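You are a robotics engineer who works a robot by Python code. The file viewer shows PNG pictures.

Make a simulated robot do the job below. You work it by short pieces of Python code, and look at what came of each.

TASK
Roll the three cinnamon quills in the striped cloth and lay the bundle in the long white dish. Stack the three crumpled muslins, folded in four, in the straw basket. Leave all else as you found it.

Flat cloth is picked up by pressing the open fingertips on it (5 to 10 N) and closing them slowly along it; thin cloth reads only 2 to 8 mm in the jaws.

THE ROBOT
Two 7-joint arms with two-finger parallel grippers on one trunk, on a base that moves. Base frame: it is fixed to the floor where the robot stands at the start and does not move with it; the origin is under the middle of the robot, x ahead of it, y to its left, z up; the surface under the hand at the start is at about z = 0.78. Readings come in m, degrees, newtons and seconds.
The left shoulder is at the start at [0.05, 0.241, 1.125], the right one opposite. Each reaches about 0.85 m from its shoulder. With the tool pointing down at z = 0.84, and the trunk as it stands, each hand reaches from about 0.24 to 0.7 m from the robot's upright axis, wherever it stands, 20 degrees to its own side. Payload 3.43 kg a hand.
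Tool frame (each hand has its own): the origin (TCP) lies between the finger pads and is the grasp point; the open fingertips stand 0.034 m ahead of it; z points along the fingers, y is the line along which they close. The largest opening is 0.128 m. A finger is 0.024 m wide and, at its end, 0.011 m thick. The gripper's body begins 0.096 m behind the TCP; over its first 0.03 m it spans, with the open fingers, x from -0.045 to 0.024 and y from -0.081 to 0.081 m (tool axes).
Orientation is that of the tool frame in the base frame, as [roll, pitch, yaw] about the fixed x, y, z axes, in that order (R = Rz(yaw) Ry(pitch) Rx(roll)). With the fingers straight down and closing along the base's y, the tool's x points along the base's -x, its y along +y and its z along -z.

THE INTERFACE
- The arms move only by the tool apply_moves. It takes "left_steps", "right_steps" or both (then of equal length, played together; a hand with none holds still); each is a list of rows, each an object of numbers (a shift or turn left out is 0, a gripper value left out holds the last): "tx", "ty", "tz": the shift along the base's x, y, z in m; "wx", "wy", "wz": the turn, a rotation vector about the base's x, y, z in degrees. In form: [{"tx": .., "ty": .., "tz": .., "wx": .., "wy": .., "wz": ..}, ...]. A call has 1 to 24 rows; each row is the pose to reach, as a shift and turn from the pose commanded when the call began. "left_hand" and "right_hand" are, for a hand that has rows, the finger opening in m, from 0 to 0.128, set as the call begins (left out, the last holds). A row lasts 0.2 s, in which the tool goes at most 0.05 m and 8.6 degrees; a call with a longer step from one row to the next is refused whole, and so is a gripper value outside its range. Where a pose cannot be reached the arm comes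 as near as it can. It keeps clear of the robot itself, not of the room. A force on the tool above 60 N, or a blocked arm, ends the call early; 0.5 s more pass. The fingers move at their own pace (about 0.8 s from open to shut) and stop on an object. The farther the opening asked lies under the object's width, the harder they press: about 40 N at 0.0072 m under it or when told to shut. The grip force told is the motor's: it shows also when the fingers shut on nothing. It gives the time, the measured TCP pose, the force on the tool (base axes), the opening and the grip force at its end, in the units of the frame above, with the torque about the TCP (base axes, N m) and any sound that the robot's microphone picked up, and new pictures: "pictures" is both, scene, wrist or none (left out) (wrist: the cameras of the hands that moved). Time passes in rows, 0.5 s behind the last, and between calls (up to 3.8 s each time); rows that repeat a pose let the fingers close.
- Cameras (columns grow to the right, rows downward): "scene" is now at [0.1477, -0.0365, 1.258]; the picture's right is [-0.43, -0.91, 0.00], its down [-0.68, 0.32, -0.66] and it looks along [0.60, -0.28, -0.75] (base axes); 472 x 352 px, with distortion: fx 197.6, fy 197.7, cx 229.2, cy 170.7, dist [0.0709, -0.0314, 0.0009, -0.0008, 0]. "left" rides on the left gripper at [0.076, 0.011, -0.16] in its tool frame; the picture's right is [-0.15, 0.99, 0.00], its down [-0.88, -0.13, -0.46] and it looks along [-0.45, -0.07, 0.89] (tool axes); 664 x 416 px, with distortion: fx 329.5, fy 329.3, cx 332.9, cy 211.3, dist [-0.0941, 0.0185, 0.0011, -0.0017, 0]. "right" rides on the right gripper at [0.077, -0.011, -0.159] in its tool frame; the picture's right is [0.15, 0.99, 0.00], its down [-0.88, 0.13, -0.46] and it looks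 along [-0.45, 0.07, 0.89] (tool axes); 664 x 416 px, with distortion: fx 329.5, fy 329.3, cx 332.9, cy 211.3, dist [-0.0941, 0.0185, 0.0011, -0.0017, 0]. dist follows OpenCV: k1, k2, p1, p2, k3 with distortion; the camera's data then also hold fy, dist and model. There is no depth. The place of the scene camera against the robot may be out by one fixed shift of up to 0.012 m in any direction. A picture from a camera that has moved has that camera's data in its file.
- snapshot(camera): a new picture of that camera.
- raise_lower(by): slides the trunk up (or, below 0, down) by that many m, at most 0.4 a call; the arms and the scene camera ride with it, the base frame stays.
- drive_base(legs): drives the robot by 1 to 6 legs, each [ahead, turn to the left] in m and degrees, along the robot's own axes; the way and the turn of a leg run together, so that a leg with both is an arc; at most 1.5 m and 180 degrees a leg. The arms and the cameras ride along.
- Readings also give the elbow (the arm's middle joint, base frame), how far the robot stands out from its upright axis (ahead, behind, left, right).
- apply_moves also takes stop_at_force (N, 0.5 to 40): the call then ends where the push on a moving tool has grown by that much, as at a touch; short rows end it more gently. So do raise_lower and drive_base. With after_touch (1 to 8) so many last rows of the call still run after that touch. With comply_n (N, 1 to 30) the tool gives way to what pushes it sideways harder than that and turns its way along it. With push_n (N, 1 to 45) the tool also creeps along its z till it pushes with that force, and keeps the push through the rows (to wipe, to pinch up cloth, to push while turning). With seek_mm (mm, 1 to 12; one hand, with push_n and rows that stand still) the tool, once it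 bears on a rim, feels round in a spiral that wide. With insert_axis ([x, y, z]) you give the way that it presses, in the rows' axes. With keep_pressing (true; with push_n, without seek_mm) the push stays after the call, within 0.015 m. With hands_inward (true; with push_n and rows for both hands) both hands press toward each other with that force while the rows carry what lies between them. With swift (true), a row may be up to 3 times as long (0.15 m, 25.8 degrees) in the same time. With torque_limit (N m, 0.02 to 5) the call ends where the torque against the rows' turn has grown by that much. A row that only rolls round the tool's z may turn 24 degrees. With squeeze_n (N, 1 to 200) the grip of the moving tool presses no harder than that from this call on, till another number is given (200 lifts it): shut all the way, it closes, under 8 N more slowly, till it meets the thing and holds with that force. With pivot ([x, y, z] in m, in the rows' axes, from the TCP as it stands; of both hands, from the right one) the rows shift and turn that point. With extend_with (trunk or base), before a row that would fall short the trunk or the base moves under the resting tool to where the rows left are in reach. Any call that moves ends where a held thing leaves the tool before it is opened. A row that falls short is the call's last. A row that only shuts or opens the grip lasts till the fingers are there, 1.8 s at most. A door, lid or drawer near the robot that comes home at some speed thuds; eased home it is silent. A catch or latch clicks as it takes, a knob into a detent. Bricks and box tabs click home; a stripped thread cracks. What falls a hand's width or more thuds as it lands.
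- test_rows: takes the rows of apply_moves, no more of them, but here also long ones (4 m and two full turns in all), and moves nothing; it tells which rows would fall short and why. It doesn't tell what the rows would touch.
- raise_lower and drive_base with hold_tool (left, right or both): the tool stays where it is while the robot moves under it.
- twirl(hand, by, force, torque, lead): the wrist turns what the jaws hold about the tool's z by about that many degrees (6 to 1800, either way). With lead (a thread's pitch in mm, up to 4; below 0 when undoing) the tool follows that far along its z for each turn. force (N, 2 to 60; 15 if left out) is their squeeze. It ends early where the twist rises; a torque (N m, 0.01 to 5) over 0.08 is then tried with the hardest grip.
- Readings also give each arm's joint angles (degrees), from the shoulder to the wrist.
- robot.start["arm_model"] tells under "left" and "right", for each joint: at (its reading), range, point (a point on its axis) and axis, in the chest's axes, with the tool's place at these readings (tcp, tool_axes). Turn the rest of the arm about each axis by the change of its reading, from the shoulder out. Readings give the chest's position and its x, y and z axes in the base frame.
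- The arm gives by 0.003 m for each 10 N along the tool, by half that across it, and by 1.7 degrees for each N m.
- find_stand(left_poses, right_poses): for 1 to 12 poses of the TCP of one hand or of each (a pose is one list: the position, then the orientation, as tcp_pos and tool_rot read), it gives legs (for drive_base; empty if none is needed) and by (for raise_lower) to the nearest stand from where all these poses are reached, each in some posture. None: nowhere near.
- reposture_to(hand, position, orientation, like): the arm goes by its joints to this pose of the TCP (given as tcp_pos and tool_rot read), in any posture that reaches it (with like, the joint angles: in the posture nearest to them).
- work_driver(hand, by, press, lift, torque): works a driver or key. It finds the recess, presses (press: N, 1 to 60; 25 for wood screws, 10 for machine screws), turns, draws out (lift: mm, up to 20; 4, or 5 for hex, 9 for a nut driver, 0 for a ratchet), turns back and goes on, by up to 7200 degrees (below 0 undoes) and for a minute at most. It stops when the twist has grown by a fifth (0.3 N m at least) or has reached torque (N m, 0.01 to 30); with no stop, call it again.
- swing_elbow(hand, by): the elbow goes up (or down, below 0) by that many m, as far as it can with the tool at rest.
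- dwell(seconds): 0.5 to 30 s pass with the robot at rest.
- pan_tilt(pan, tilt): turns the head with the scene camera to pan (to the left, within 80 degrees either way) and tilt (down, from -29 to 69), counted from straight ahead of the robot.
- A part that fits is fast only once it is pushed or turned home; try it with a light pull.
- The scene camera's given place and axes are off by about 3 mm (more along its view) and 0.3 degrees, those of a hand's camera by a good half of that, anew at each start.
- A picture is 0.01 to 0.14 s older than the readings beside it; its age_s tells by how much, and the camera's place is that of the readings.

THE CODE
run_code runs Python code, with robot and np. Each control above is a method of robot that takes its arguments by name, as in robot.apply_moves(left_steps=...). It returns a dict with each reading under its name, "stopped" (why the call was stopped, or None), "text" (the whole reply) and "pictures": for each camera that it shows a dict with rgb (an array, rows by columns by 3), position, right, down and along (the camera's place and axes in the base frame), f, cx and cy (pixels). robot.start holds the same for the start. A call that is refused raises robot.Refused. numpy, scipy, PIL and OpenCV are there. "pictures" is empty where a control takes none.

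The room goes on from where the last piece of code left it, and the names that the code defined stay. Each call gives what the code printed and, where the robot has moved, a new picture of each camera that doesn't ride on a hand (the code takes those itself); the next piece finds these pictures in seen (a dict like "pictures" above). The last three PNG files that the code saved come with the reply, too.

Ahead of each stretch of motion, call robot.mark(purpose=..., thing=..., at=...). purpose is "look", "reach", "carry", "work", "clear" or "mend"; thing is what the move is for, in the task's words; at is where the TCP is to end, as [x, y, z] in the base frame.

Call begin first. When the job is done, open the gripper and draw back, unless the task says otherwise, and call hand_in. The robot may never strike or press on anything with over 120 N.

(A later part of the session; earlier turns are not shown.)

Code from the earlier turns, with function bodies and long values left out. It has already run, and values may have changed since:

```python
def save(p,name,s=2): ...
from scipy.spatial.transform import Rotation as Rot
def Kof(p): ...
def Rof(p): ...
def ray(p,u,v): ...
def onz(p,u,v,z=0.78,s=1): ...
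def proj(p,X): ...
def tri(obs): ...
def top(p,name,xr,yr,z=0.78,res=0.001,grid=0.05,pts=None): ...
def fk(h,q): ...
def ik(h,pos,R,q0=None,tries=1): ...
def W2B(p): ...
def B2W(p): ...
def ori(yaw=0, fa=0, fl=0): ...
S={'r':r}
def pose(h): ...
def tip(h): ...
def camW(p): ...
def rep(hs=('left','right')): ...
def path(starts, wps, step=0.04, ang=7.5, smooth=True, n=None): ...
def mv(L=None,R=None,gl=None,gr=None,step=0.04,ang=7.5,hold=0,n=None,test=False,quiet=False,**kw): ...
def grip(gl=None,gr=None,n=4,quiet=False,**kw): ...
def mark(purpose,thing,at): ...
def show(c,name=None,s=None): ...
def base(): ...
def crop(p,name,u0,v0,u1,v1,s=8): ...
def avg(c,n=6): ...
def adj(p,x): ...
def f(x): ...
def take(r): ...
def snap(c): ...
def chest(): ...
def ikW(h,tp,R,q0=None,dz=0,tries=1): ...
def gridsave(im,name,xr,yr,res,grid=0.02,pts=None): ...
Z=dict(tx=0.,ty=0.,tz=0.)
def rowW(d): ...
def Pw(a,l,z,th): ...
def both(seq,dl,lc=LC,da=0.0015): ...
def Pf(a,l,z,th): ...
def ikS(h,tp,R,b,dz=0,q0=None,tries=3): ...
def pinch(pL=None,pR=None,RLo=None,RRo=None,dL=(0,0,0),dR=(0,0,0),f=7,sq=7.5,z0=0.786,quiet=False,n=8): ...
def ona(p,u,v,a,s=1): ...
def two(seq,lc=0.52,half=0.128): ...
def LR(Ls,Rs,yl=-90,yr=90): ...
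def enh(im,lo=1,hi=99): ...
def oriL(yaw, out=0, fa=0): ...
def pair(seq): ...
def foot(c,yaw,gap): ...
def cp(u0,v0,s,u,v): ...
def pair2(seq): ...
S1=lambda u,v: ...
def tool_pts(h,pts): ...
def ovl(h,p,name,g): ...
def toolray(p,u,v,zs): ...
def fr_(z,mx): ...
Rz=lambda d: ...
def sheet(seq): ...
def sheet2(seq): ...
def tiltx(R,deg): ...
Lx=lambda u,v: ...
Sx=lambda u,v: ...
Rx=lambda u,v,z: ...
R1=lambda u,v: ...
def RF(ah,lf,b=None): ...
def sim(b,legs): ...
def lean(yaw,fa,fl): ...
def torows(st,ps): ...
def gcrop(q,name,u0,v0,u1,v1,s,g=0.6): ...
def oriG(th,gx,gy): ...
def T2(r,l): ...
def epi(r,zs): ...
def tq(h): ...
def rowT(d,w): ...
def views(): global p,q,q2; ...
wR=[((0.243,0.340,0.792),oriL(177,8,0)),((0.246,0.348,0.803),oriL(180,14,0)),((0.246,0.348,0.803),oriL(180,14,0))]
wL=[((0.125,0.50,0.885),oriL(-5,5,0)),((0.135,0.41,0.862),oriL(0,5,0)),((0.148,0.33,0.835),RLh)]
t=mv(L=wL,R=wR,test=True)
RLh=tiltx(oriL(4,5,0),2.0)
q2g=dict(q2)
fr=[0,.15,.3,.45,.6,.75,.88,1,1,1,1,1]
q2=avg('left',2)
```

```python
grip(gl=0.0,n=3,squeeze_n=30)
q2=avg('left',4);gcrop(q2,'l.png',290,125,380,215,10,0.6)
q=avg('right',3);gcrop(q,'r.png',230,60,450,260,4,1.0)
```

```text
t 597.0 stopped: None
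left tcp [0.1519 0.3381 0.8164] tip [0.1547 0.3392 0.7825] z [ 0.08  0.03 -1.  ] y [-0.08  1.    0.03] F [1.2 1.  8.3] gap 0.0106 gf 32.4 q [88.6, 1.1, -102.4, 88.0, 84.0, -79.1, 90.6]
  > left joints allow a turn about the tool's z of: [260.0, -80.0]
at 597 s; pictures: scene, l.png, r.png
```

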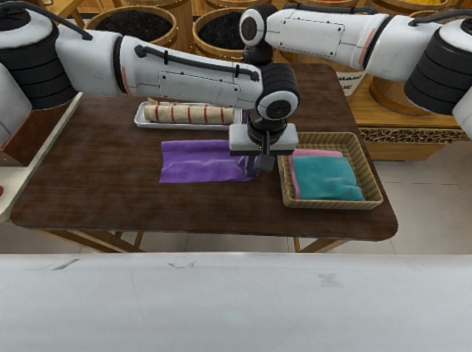

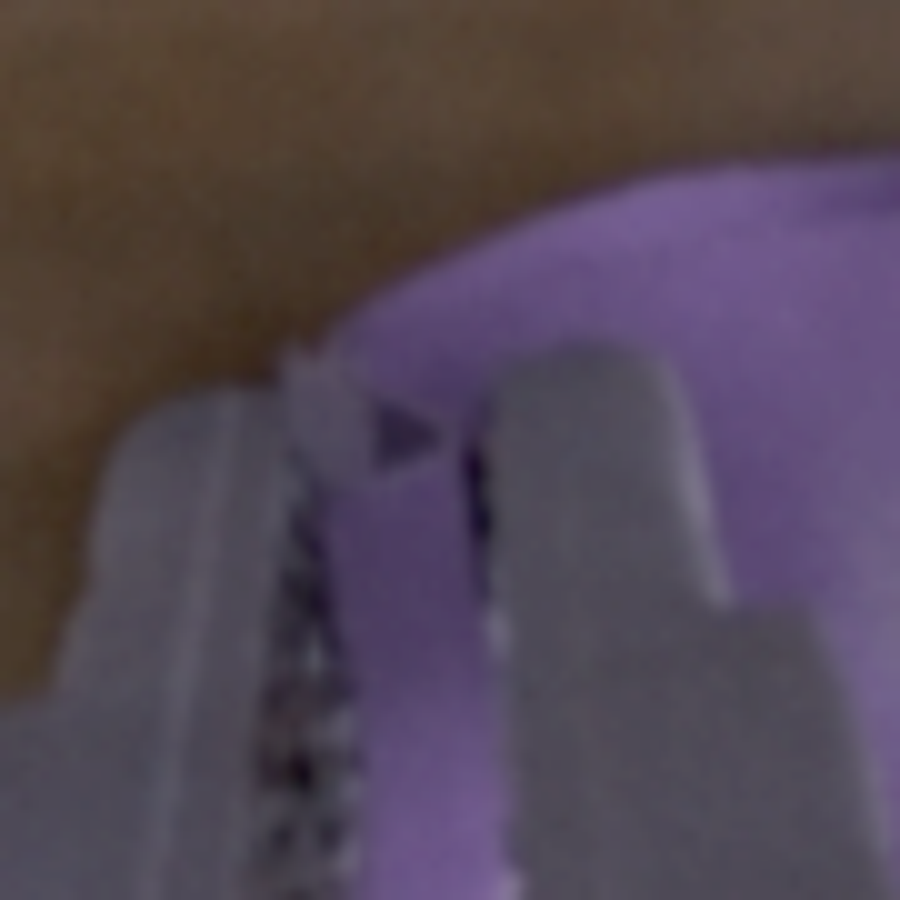

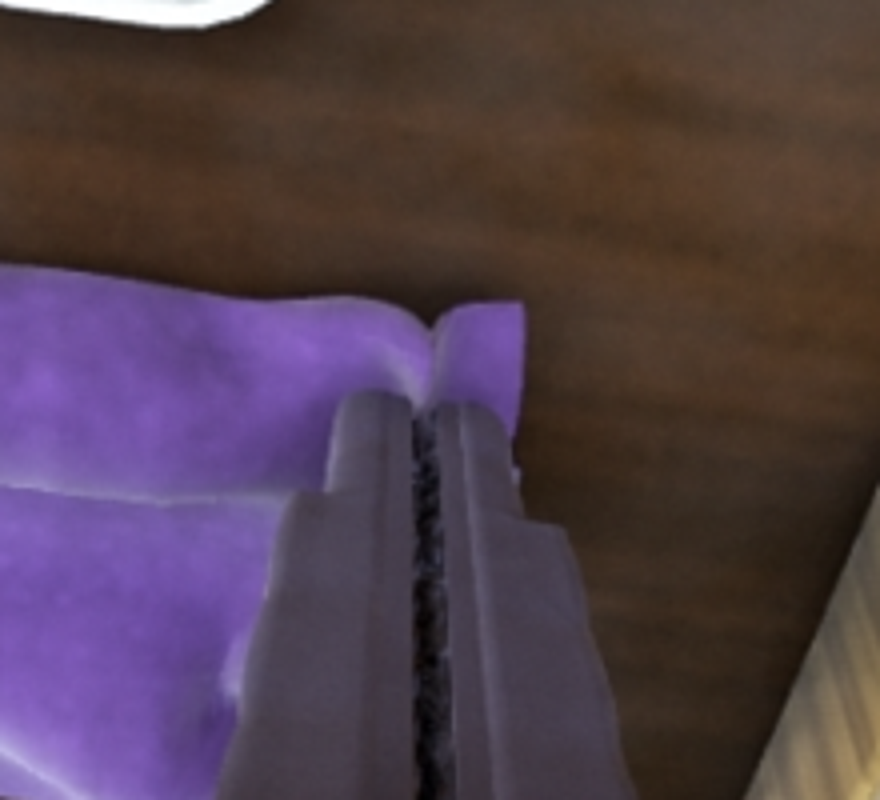

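```python
mark('carry','purple muslin',(0.15,0.155,0.82))
wL=[((0.155,0.340,0.80),oriL(3,7,0)),((0.150,0.352,0.86),oriL(2,11,0))]
wR=[((0.2455,0.349,0.81),oriL(181,13,0)),((0.238,0.356,0.86),oriL(182,11,0))]
t=mv(L=wL,R=wR,test=True)
if 'every row' in t['text']:
    mv(L=wL,R=wR,step=0.015,squeeze_n=20)
    q2=avg('left',3);gcrop(q2,'l.png',200,30,520,270,3,0.7)
    q=avg('right',3);gcrop(q,'r.png',160,30,480,270,3,1.0)
    p=avg('scene',2);gcrop(p,'s.png',140,90,300,220,6,0.8)
```

```text
2 rows every row is in reach
t 598.8 stopped: None
left tcp [0.1435 0.3536 0.889 ] tip [0.15   0.3539 0.8556] z [ 0.19  0.01 -0.98] y [-0.03  1.    0.  ] F [ 0.4  1.7 -0.2] gap 0.0112 gf 22.3 q [96.0, 6.4, -97.6, 100.4, 83.7, -83.1, 94.6]
right tcp [0.2459 0.356  0.8931] tip [0.2391 0.3558 0.8598] z [-0.2  -0.01 -0.98] y [ 0.03 -1.   -0.  ] F [ 0.1  0.1 -1. ] gap 0.0021 gf 18.3 q [92.9, 8.7, -96.7, 61.7, 104.8, -92.9, -127.5]
  > left joints allow a turn about the tool's z of: [260.0, -90.0]
  > right joints allow a turn about the tool's z of: [310.0, -40.0]
at 599 s; pictures: scene, l.png, r.png, s.png
```

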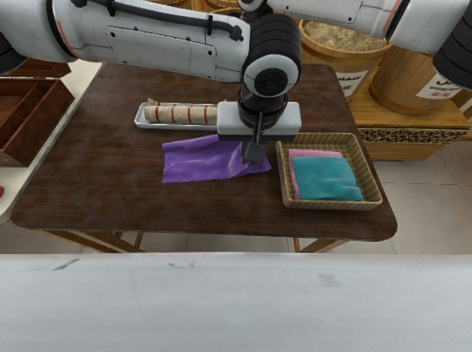

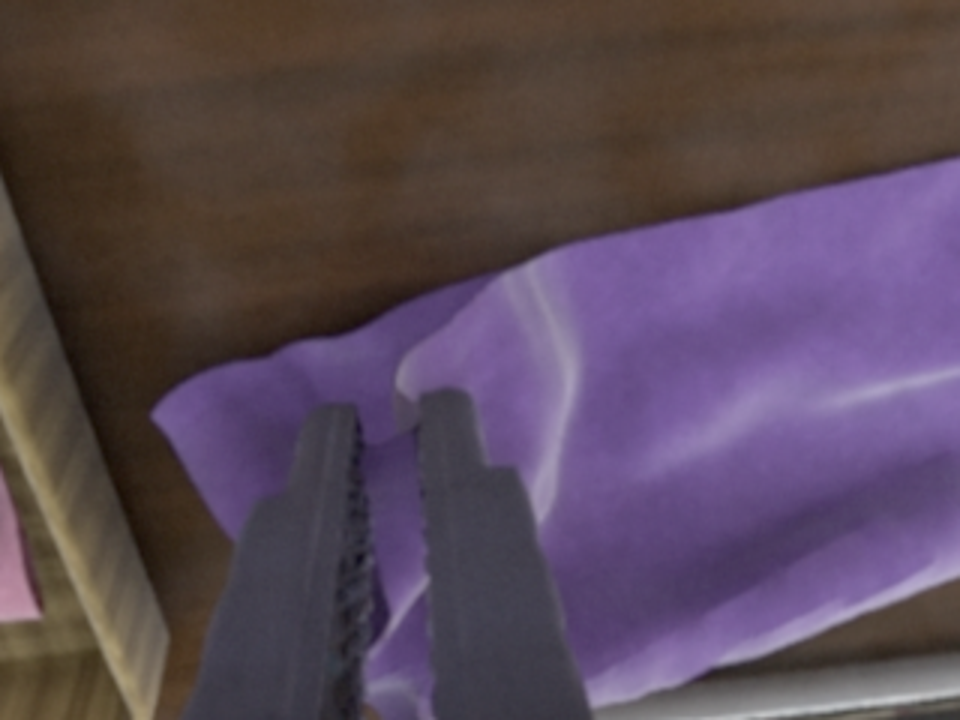

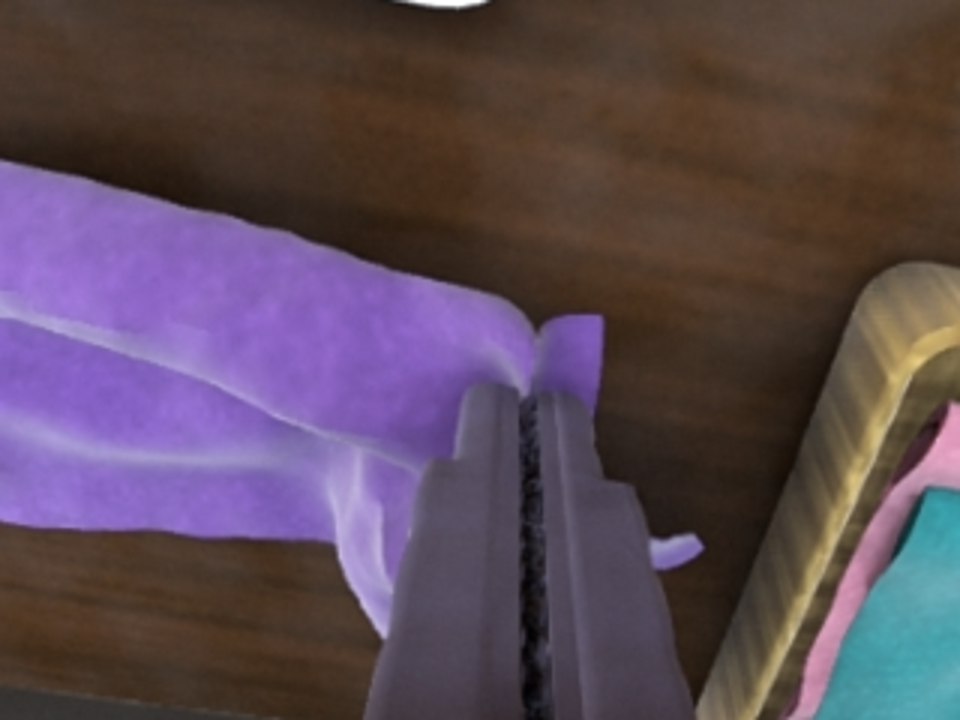

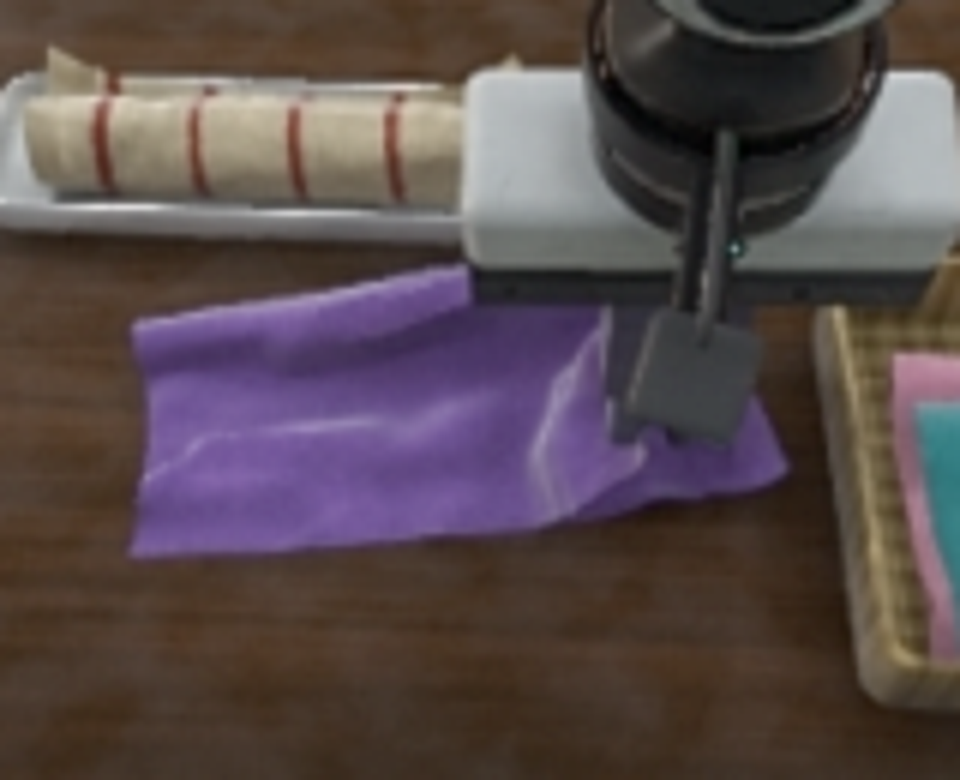

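```python
a=cp(140,90,6,790,468);b=cp(200,30,3,152,415);c=cp(160,30,3,703,548)
print(tri([(p,a[0],a[1],1),(q2,b[0],b[1],1),(q,c[0],c[1],1)]))
q2g=dict(q2);q2g['rgb']=(255*(q2['rgb']/255)**0.7).astype(np.uint8)
top(q2g,'l.png',(0.08,0.30),(0.24,0.62),z=0.783,res=0.0004,grid=0.02)
```

```text
(array([0.16997973, 0.28549418, 0.79118454]), [np.float64(0.0010719307871055995), np.float64(0.0009568009438329398), np.float64(0.0015141941792803043)])
at 599 s; pictures: l.png
```

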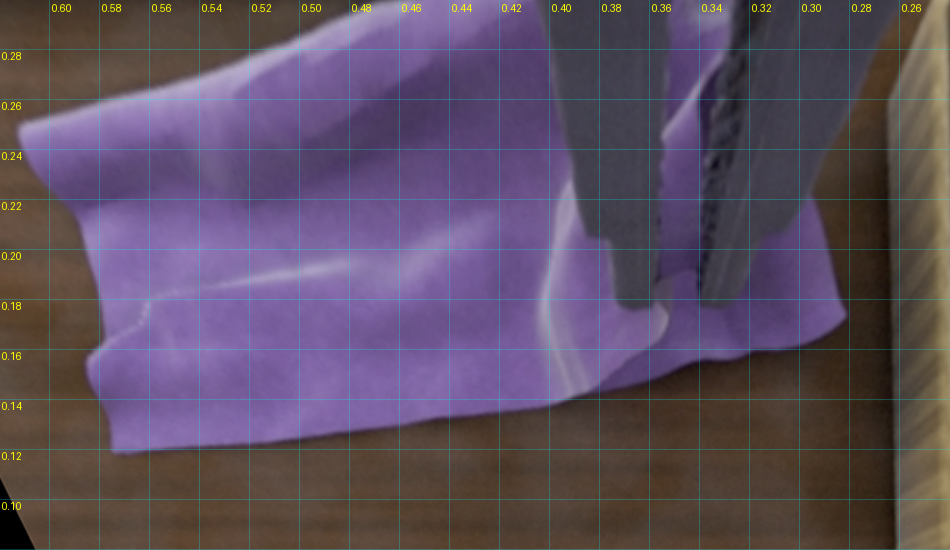

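```python
mark('mend','purple muslin',(0.165,0.322,0.785))
wL=[((0.156,0.335,0.825),oriL(0,6,0)),((0.162,0.324,0.80),oriL(-2,2,0))]
wR=[((0.246,0.342,0.825),oriL(180,15,0)),((0.25,0.333,0.798),oriL(178,18,0))]
t=mv(L=wL,R=wR,test=True)
def lv(a0=0.10,l0=0.24):
    global q2
    q2=avg('left',3);q2g=dict(q2);q2g['rgb']=(255*(q2['rgb']/255)**0.7).astype(np.uint8)
    P,R_=pose('left');yaw=np.degrees(np.arctan2(-R_[1,0],-R_[0,0]))
    top(q2g,'l.png',(a0,a0+0.16),(l0,l0+0.18),z=0.782,res=0.0002,grid=0.02,pts=foot(tip('left'),yaw,S['r']['left_gripper_opening'] if 'left_gripper_opening' in S['r'] else 0.011))
if 'every row' in t['text']:
    mv(L=wL,R=wR,step=0.015)
    print([k for k in S['r'] if 'left' in k])
    lv()
```

```text
2 rows every row is in reach
t 600.6 stopped: None
left tcp [0.1609 0.3241 0.834 ] tip [0.1623 0.3241 0.8   ] z [ 0.04 -0.   -1.  ] y [ 0.03  1.   -0.  ] F [ 0.1  1.9 -0.9] gap 0.0112 gf 22.5 q [89.3, -0.2, -100.1, 83.2, 88.2, -79.5, 80.2]
right tcp [0.2596 0.3326 0.8304] tip [0.2492 0.3331 0.798 ] z [-0.31  0.01 -0.95] y [-0.04 -1.   -0.  ] F [-0.4  0.2  2.2] gap 0.0021 gf 18.4 q [85.8, 5.9, -98.7, 47.5, 105.7, -93.0, -135.1]
  > left joints allow a turn about the tool's z of: [250.0, -90.0]
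  > right joints allow a turn about the tool's z of: [310.0, -30.0]
['left_tcp_pos', 'left_tool_rot', 'left_wrist_force', 'left_ft_torque', 'left_finger_gap', 'left_grip_force', 'left_joint angles', 'left_elbow', "left joints allow a turn about the tool's z of", 'trunk travel left (down, up)']
at 601 s; pictures: scene, l.png
```

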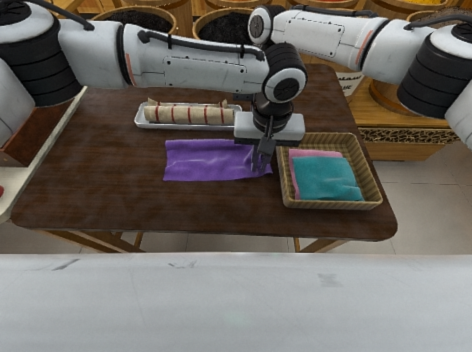

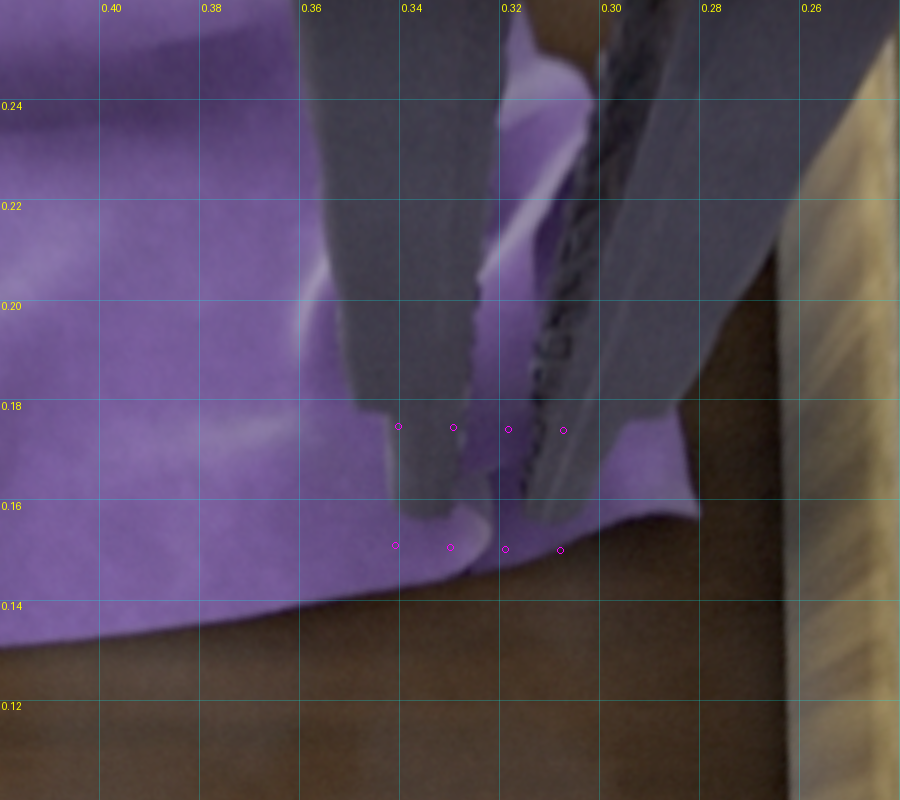

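```python
RLh=oriL(8,1,0)
mv(L=[((0.163,0.323,0.79),oriL(5,1.5,0)),((0.163,0.323,0.7812),RLh)],step=0.008,quiet=True)
rep(['left'])
mv(L=[((0.157,0.353,0.7812),RLh)],R=[((0.246,0.362,0.799),oriL(183,18,0))],step=0.008)
lv()
```

```text
t 601.7 stopped: None
left tcp [0.1625 0.3225 0.8161] tip [0.1631 0.3227 0.7821] z [ 0.02  0.   -1.  ] y [-0.14  0.99  0.  ] F [0.3 2.  1.9] gap 0.0112 gf 22.5 q [87.0, -1.2, -100.7, 80.2, 87.8, -79.1, 87.8]
  > left joints allow a turn about the tool's z of: [260.0, -80.0]
t 603.1 stopped: None
left tcp [0.1566 0.3517 0.8161] tip [0.1572 0.3516 0.7821] z [ 0.02 -0.   -1.  ] y [-0.14  0.99 -0.01] F [ 0.2 -0.3  5.1] gap 0.0112 gf 22.6 q [87.2, 4.7, -100.8, 87.2, 86.8, -78.6, 89.4]
right tcp [0.2569 0.3625 0.8312] tip [0.2465 0.3621 0.7988] z [-0.31 -0.01 -0.95] y [ 0.05 -1.   -0.  ] F [ 0.8 -0.3  0.8] gap 0.0021 gf 18.2 q [85.3, -0.6, -98.1, 41.2, 104.6, -94.6, -139.6]
  > left joints allow a turn about the tool's z of: [260.0, -80.0]
  > right joints allow a turn about the tool's z of: [320.0, -30.0]
at 603 s; pictures: scene, l.png
```

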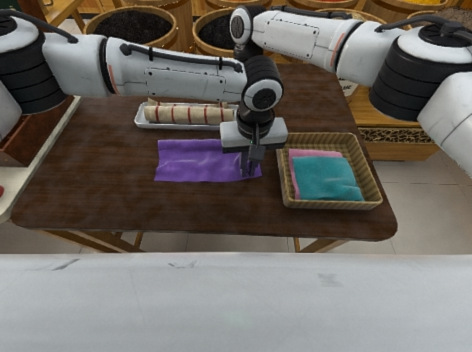

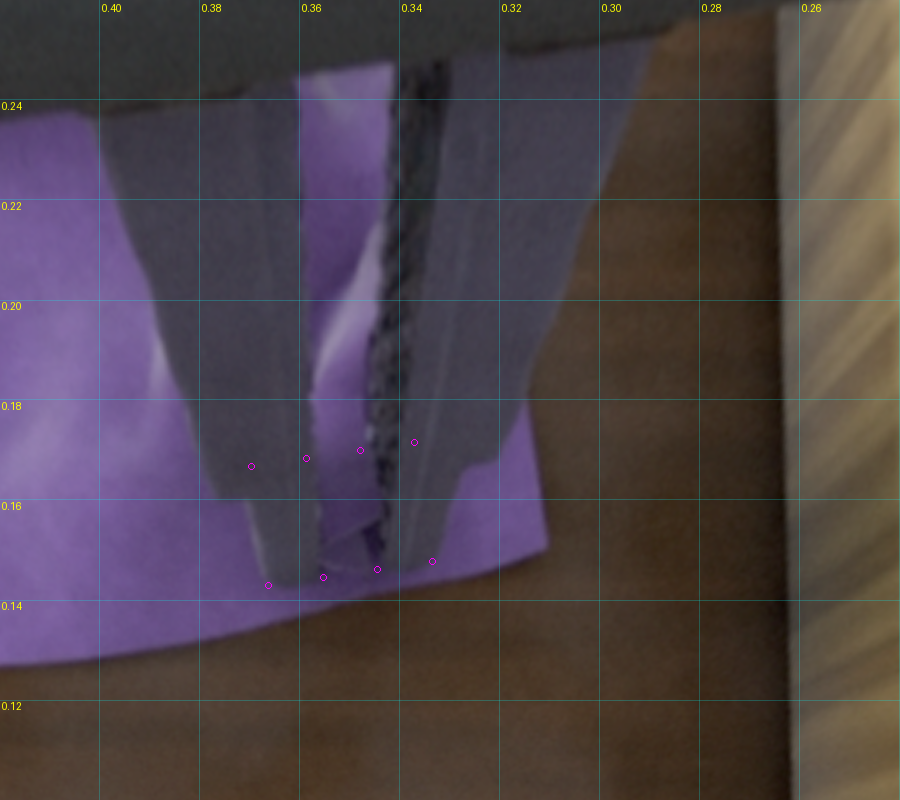

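```python
Rc=pose('left')[1]
Rt=tiltx(oriL(4,1,0),-1.2)
wv=np.degrees(Rot.from_matrix(Rt@Rc.T).as_rotvec())
c0=tip('left');inner=c0+Rc[:,1]*(0.0112/2+0.0055)
c1=inner-Rt[:,1]*(0.052/2+0.0055);d=(c1-0.034*Rt[:,2])-pose('left')[0];d[2]=0;print(d,wv)
fr=[0.3,0.8,1,1]
take(robot.apply_moves(push_n=4,left_hand=0.052,left_steps=[rowT(d*k,wv*min(1,k*2)) for k in fr]));rep(['left'])
def lv(a0=0.10,l0=0.24):
    global q2
    q2=avg('left',3);q2g=dict(q2);q2g['rgb']=(255*(q2['rgb']/255)**0.7).astype(np.uint8)
    P,R_=pose('left');yaw=np.degrees(np.arctan2(-R_[1,0],-R_[0,0]))
    top(q2g,'l.png',(a0,a0+0.16),(l0,l0+0.18),z=0.782,res=0.0002,grid=0.02,pts=foot(tip('left'),yaw,S['r']['left_finger_gap']))
lv()
```

```text
[ 0.00057443 -0.01985331  0.        ] [-0.89496971 -0.09564467 -4.21562082]
t 604.1 stopped: None
left tcp [0.1571 0.334  0.8163] tip [0.1577 0.3337 0.7823] z [ 0.02 -0.01 -1.  ] y [-0.07  1.   -0.01] F [0.  2.7 5.1] gap 0.0514 gf 0.9 q [86.7, 1.8, -100.2, 84.1, 86.9, -78.8, 84.9]
  > left joints allow a turn about the tool's z of: [250.0, -90.0]
at 604 s; pictures: scene, l.png
```

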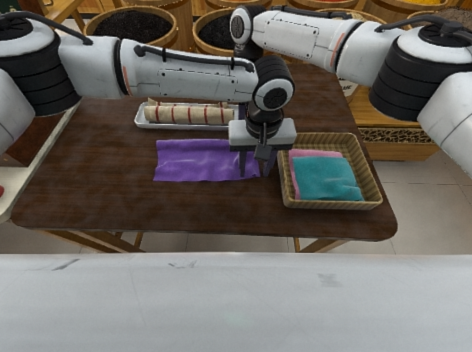

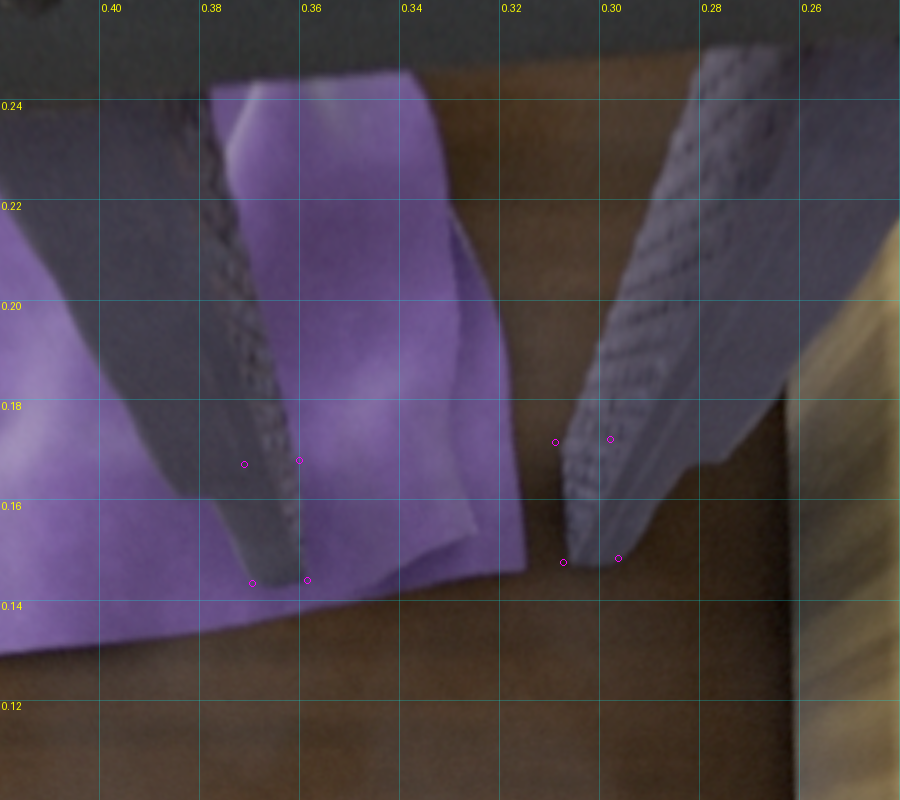

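```python
Rc=pose('left')[1]
Rt=tiltx(oriL(1.5,0.7,0),2.0)
g=S['r']['left_finger_gap']
wv=np.degrees(Rot.from_matrix(Rt@Rc.T).as_rotvec())
c0=tip('left');inner=c0+Rc[:,1]*(g/2+0.0055)
c1=inner-Rt[:,1]*(g/2+0.0055);d=(c1-0.034*Rt[:,2])-pose('left')[0];d[2]=0;print(d,wv)
take(robot.apply_moves(push_n=9,keep_pressing=True,left_steps=[rowT(d,wv)]*5));rep(['left']);print(tq('left'))
P,R_=pose('left');T_=tip('left')
for sy in(-1,1):
    print(sy,[(T_+R_@np.array([sx*0.012,sy*(g/2+0.003),0]))[2].round(4) for sx in(-1,1)])
lv()
```

```text
[-0.00111424 -0.00155951  0.        ] [ 2.58762559  0.32223143 -2.36328408]
t 605.3 stopped: None
left tcp [0.1566 0.332  0.8151] tip [0.1569 0.3329 0.7811] z [ 0.01  0.03 -1.  ] y [-0.03  1.    0.03] F [ 1.6  2.4 10.2] gap 0.0513 gf 0.0 q [86.7, -0.3, -100.5, 81.8, 87.5, -80.5, 82.4]
  > left joints allow a turn about the tool's z of: [250.0, -90.0]
[0.03  0.283 0.11 ]
-1 [np.float64(0.7805), np.float64(0.7802)]
1 [np.float64(0.782), np.float64(0.7817)]
at 605 s; pictures: scene, l.png
```

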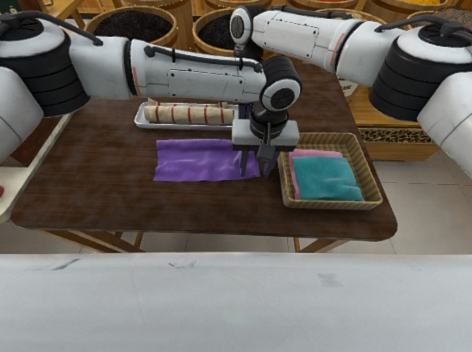

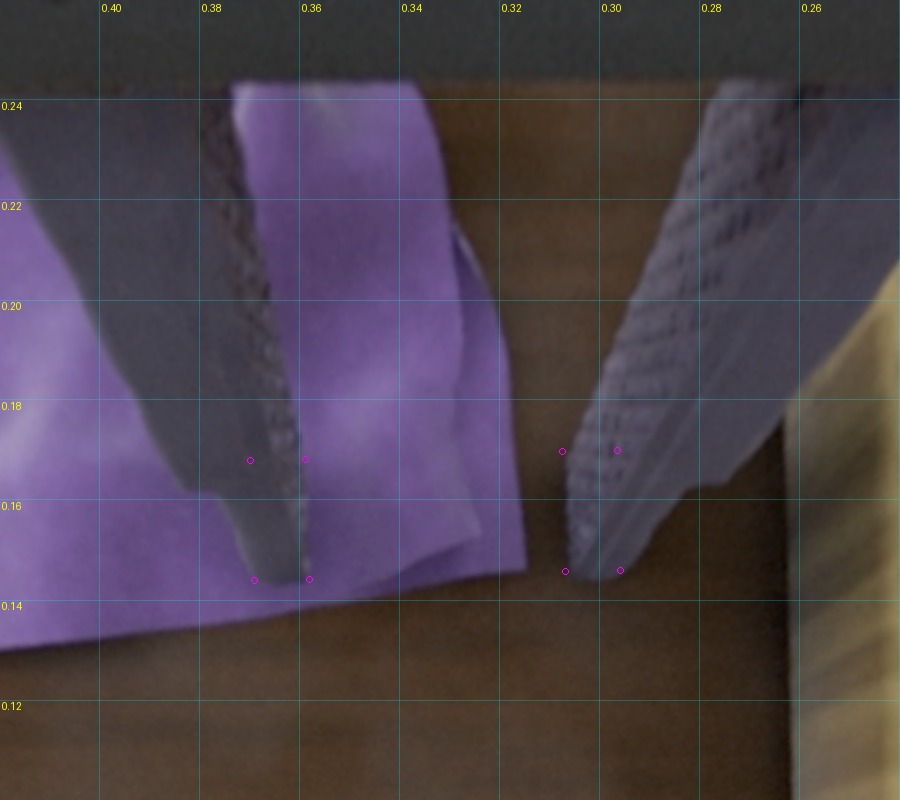

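```python
rows=[]
for k in range(1,20):
    s=min(0.022,0.0015*k);gk=max(0.012,0.0514-0.003*k)
    tl=min(4.5,np.degrees(0.002/(gk+0.011)))-1.75
    rows.append(rowT([-0.026*s,s-0.034*np.radians(tl),0],[tl,0,0]))
take(robot.apply_moves(push_n=9,squeeze_n=7.5,left_hand=0.0,left_steps=rows));rep(['left'])
grip(gl=0.0,n=2,squeeze_n=20)
q2=avg('left',3);gcrop(q2,'l.png',270,110,400,240,7,0.6)
```

```text
t 609.3 stopped: None
left tcp [0.155  0.3494 0.8153] tip [0.1555 0.3518 0.7814] z [ 0.01  0.07 -1.  ] y [-0.03  1.    0.07] F [-0.4 -1.5 10.1] gap 0.012 gf 9.5 q [87.2, 1.2, -101.2, 83.8, 87.1, -82.3, 83.0]
  > left joints allow a turn about the tool's z of: [250.0, -90.0]
t 610.1 stopped: None
left tcp [0.155  0.3498 0.8153] tip [0.1555 0.3521 0.7814] z [ 0.01  0.07 -1.  ] y [-0.03  1.    0.07] F [-0.7 -1.4 10.3] gap 0.0106 gf 19.3 q [87.2, 1.1, -101.2, 83.8, 87.1, -82.4, 83.0]
  > left joints allow a turn about the tool's z of: [250.0, -90.0]
at 610 s; pictures: scene, l.png
```

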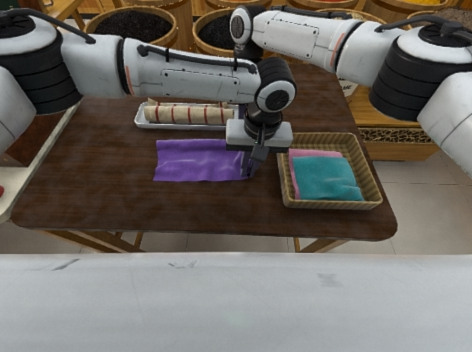

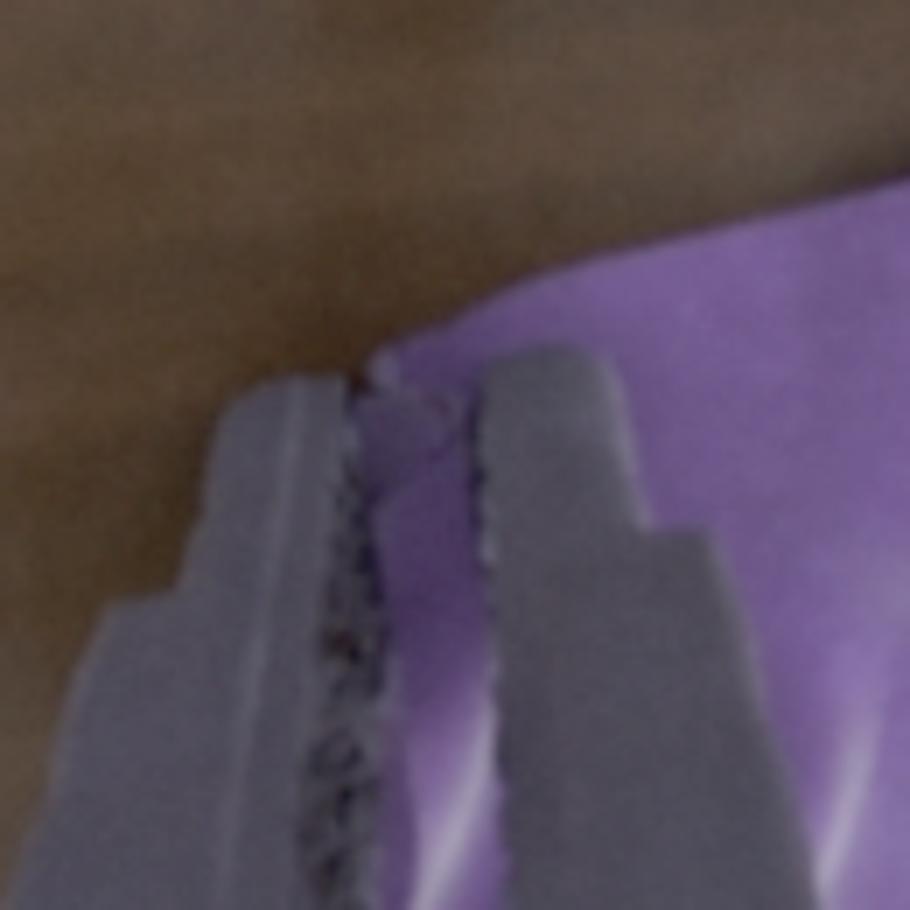

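```python
def about_outer(tl,g0,g1):
    P,Rc=pose('left');Rt=tiltx(Rc,tl)
    o=tip('left')-Rc[:,1]*(g0/2);c1=o+Rt[:,1]*(g1/2);d=(c1-0.034*Rt[:,2])-P;d[2]=0
    return d,np.degrees(Rot.from_matrix(Rt@Rc.T).as_rotvec())
d,wv=about_outer(4.0,0.0106,0.0106)
take(robot.apply_moves(push_n=5,keep_pressing=True,squeeze_n=7.5,left_steps=[rowT(d,wv)]*2))
d,wv=about_outer(0,0.0106,0.022)
take(robot.apply_moves(push_n=5,keep_pressing=True,left_hand=0.022,left_steps=[rowT(d,wv)]*2));rep(['left'])
P,R_=pose('left');cur=np.degrees(np.arcsin(R_[2,1]));print(cur)
d,wv=about_outer(3.2-cur,0.022,0.022)
take(robot.apply_moves(push_n=9,keep_pressing=True,left_steps=[rowT(d,wv)]*4));rep(['left']);print(tq('left'))
P,R_=pose('left');T_=tip('left');g=S['r']['left_finger_gap']
for sy in(-1,1):
    print(sy,[(T_+R_@np.array([sx*0.012,sy*(g/2+0.003),0])).round(4) for sx in(-1,1)])
q2=avg('left',3);gcrop(q2,'l.png',270,110,400,240,7,0.6)
```

```text
t 611.3 stopped: None
left tcp [0.1549 0.3531 0.8169] tip [0.1552 0.3578 0.7832] z [ 0.01  0.14 -0.99] y [-0.03  0.99  0.14] F [0.4 0.4 9.8] gap 0.0222 gf 0.2 q [87.7, -1.3, -101.9, 81.2, 87.9, -85.7, 82.9]
  > left joints allow a turn about the tool's z of: [250.0, -90.0]
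7.899406655911247
t 612.8 stopped: None
left tcp [0.1551 0.3583 0.8155] tip [0.1555 0.3604 0.7816] z [ 0.01  0.06 -1.  ] y [-0.03  1.    0.06] F [-1.5  3.5  8.4] gap 0.0215 gf 0.1 q [87.0, 3.1, -100.8, 85.6, 86.6, -82.2, 83.0]
  > left joints allow a turn about the tool's z of: [250.0, -90.0]
[-0.308 -0.139  0.   ]
-1 [array([0.168 , 0.347 , 0.7809]), array([0.144 , 0.3463, 0.7806])]
1 [array([0.1671, 0.3745, 0.7826]), array([0.1431, 0.3737, 0.7822])]
at 613 s; pictures: scene, l.png
```

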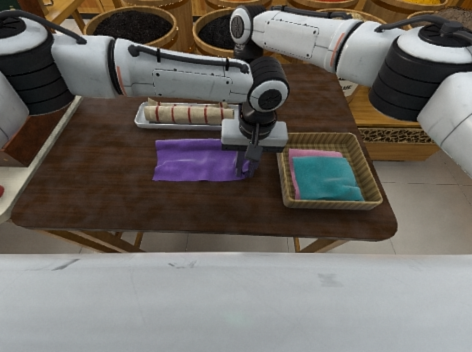

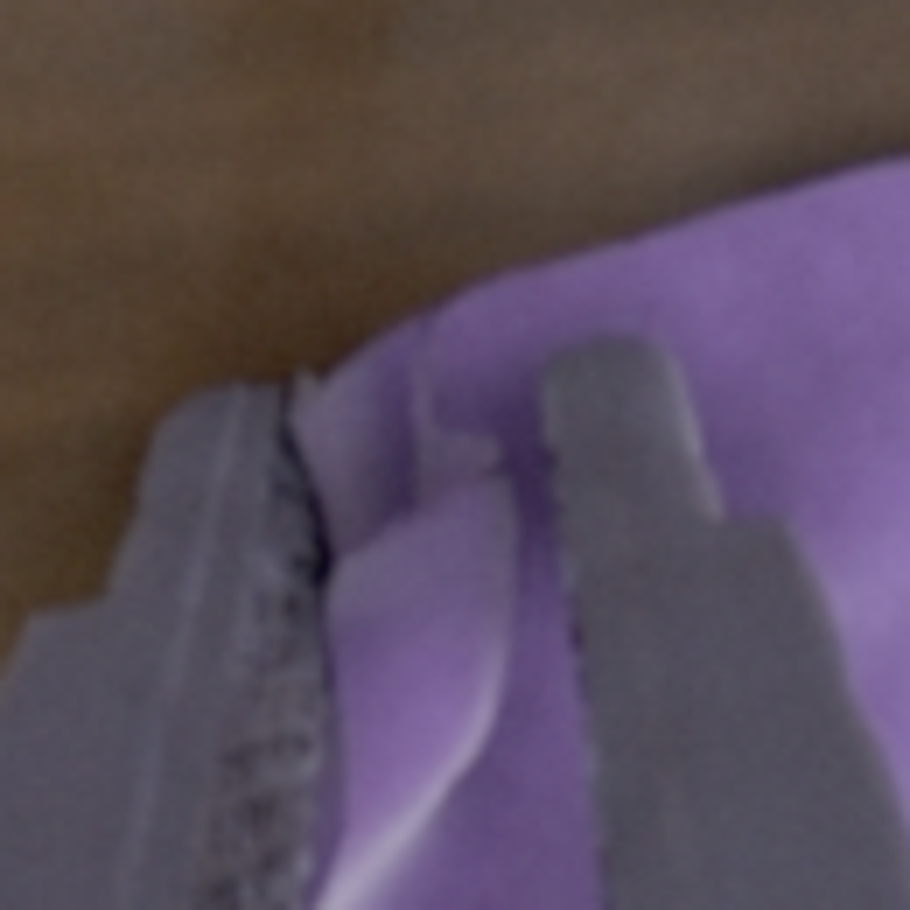

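```python
rows=[rowT([0,0.0003+0.003*k,0],[tl,0,0]) for k,tl in ((0,-0.6),(0.2,-0.5),(0.5,-0.2),(0.8,0.3),(1,0.8),(1,0.8),(1,0.8),(1,0.8))]
take(robot.apply_moves(push_n=9,squeeze_n=7.5,left_hand=0.0,left_steps=rows));rep(['left'])
grip(gl=0.0,n=2,squeeze_n=20)
q2=avg('left',3);gcrop(q2,'l.png',270,110,400,240,7,0.6)
```

```text
t 614.6 stopped: None
left tcp [0.1554 0.3582 0.8153] tip [0.1558 0.3604 0.7814] z [ 0.01  0.06 -1.  ] y [-0.03  1.    0.06] F [-1.  -1.   8.5] gap 0.0133 gf 5.0 q [87.0, 2.9, -100.8, 85.4, 86.6, -82.4, 82.8]
  > left joints allow a turn about the tool's z of: [250.0, -90.0]
t 615.6 stopped: None
left tcp [0.1556 0.3586 0.8153] tip [0.156  0.361  0.7814] z [ 0.01  0.07 -1.  ] y [-0.03  1.    0.07] F [-0.4 -1.6  8.9] gap 0.0103 gf 17.8 q [87.0, 2.7, -100.9, 85.2, 86.6, -82.7, 82.8]
  > left joints allow a turn about the tool's z of: [250.0, -90.0]
at 616 s; pictures: scene, l.png
```

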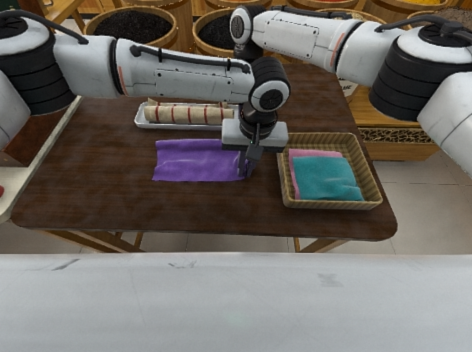

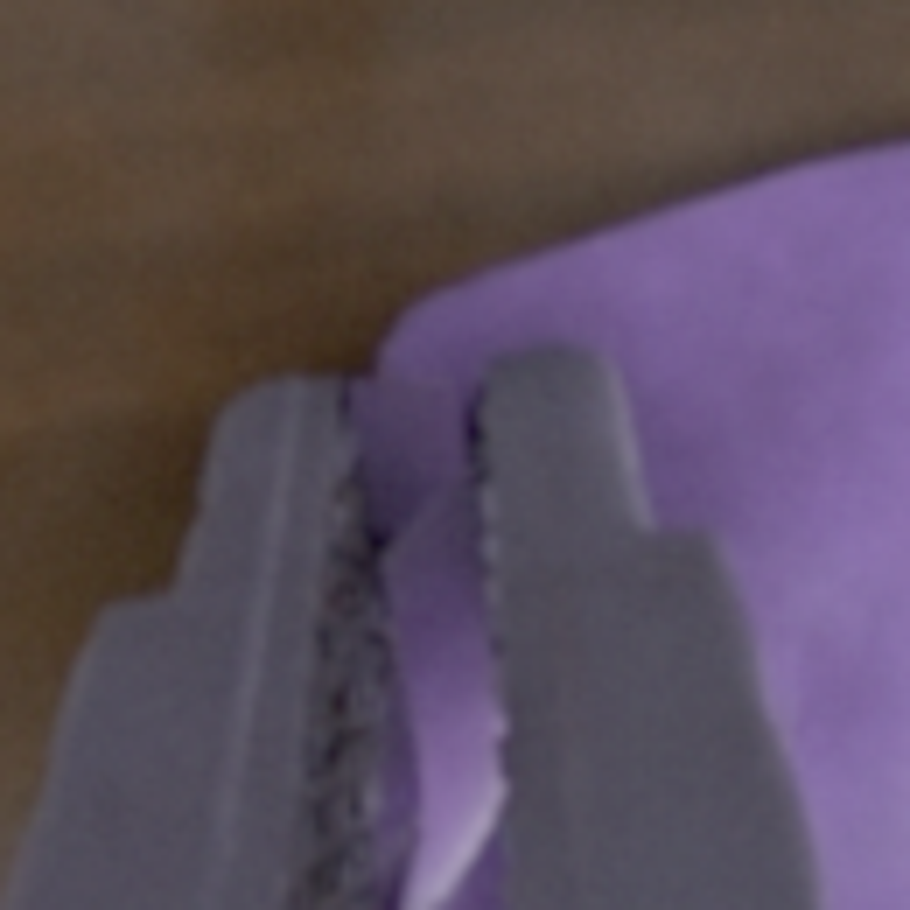

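```python
grip(gl=0.0,n=4,squeeze_n=45)
q2=avg('left',3);gcrop(q2,'l.png',270,110,400,240,7,0.6)
```

```text
t 616.5 stopped: None
left tcp [0.1558 0.3592 0.8154] tip [0.1563 0.3618 0.7815] z [ 0.01  0.08 -1.  ] y [-0.03  1.    0.07] F [ 0.1 -1.1  8.8] gap 0.0081 gf 28.4 q [87.1, 2.7, -100.9, 85.2, 86.5, -82.9, 82.9]
  > left joints allow a turn about the tool's z of: [250.0, -90.0]
at 617 s; pictures: scene, l.png
```

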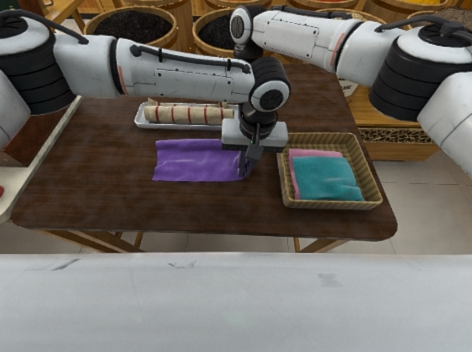

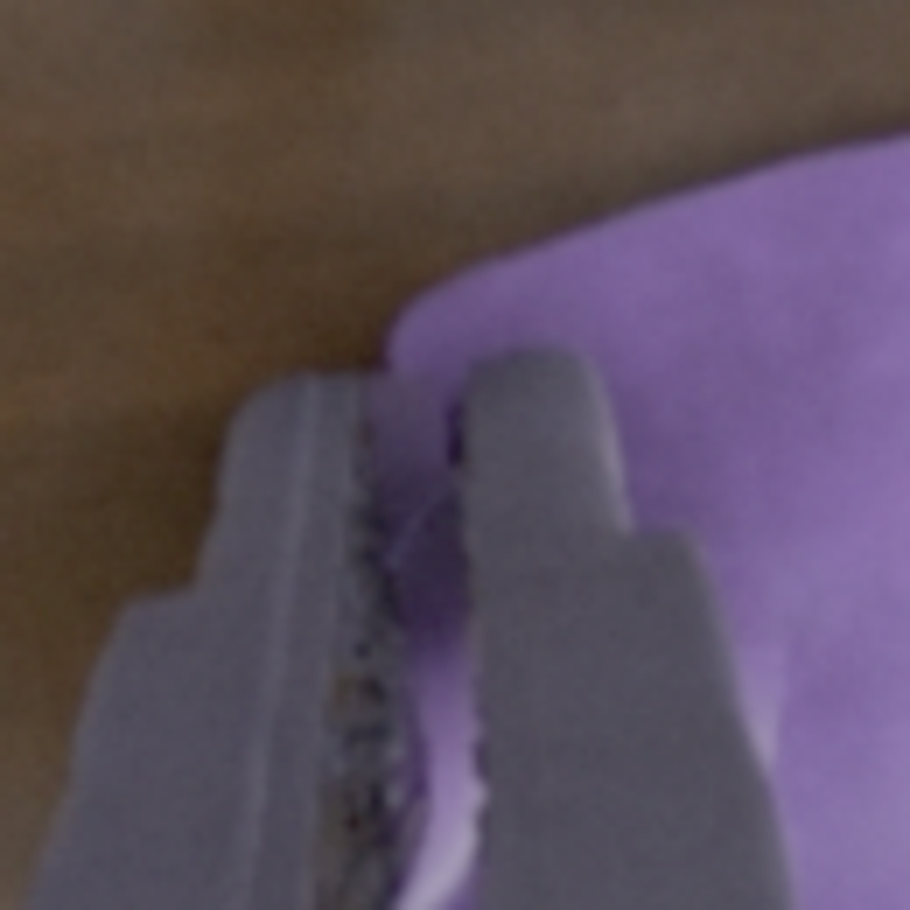

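```python
take(robot.dwell(seconds=1.0));rep(['left'])
q2=avg('left',3);gcrop(q2,'l.png',270,110,400,240,7,0.6)
```

```text
t 617.5 stopped: None
left tcp [0.1558 0.3592 0.8154] tip [0.1563 0.3618 0.7815] z [ 0.01  0.08 -1.  ] y [-0.03  1.    0.07] F [ 0.1 -1.1  8.7] gap 0.0081 gf 29.0 q [87.1, 2.7, -100.9, 85.2, 86.5, -82.9, 82.9]
at 618 s; pictures: scene, l.png
```

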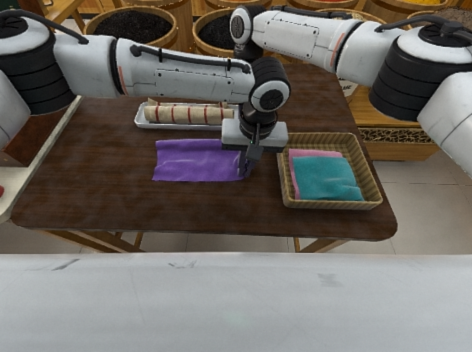

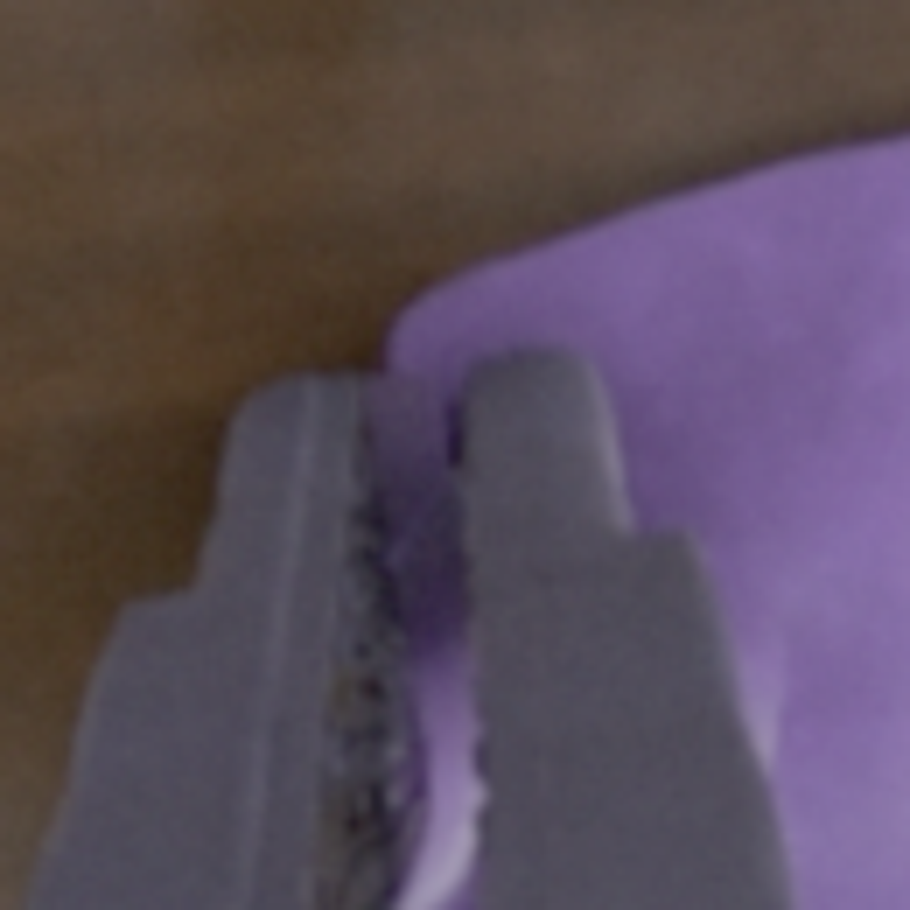

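```python
mark('carry','purple muslin',(0.15,0.155,0.82))
wL=[((0.156,0.363,0.803),tiltx(oriL(2,4,0),2)),((0.152,0.374,0.852),oriL(3,11,0))]
wR=[((0.2455,0.364,0.81),oriL(183,16,0)),((0.241,0.374,0.852),oriL(183,11,0))]
t=mv(L=wL,R=wR,test=True)
if 'every row' in t['text']:
    mv(L=wL,R=wR,step=0.015)
    q2=avg('left',3);gcrop(q2,'l.png',200,30,520,270,3,0.7)
    q=avg('right',3);gcrop(q,'r.png',160,30,480,270,3,1.0)
    p=avg('scene',2);gcrop(p,'s.png',140,90,300,220,6,0.8)
```

```text
2 rows every row is in reach
t 619.2 stopped: None
left tcp [0.1454 0.3757 0.8805] tip [0.1516 0.3762 0.8471] z [ 0.18  0.02 -0.98] y [-0.05  1.    0.01] F [ 0.8  1.5 -0.4] gap 0.0073 gf 26.1 q [94.8, 10.2, -97.9, 102.9, 82.5, -83.2, 94.5]
right tcp [0.2475 0.3748 0.8852] tip [0.2409 0.3743 0.8518] z [-0.19 -0.01 -0.98] y [ 0.06 -1.    0.  ] F [ 0.6  0.  -0.6] gap 0.0021 gf 18.6 q [92.9, 4.8, -98.4, 58.1, 105.4, -91.8, -128.9]
  > left joints allow a turn about the tool's z of: [260.0, -90.0]
  > right joints allow a turn about the tool's z of: [310.0, -40.0]
at 619 s; pictures: scene, l.png, r.png, s.png
```

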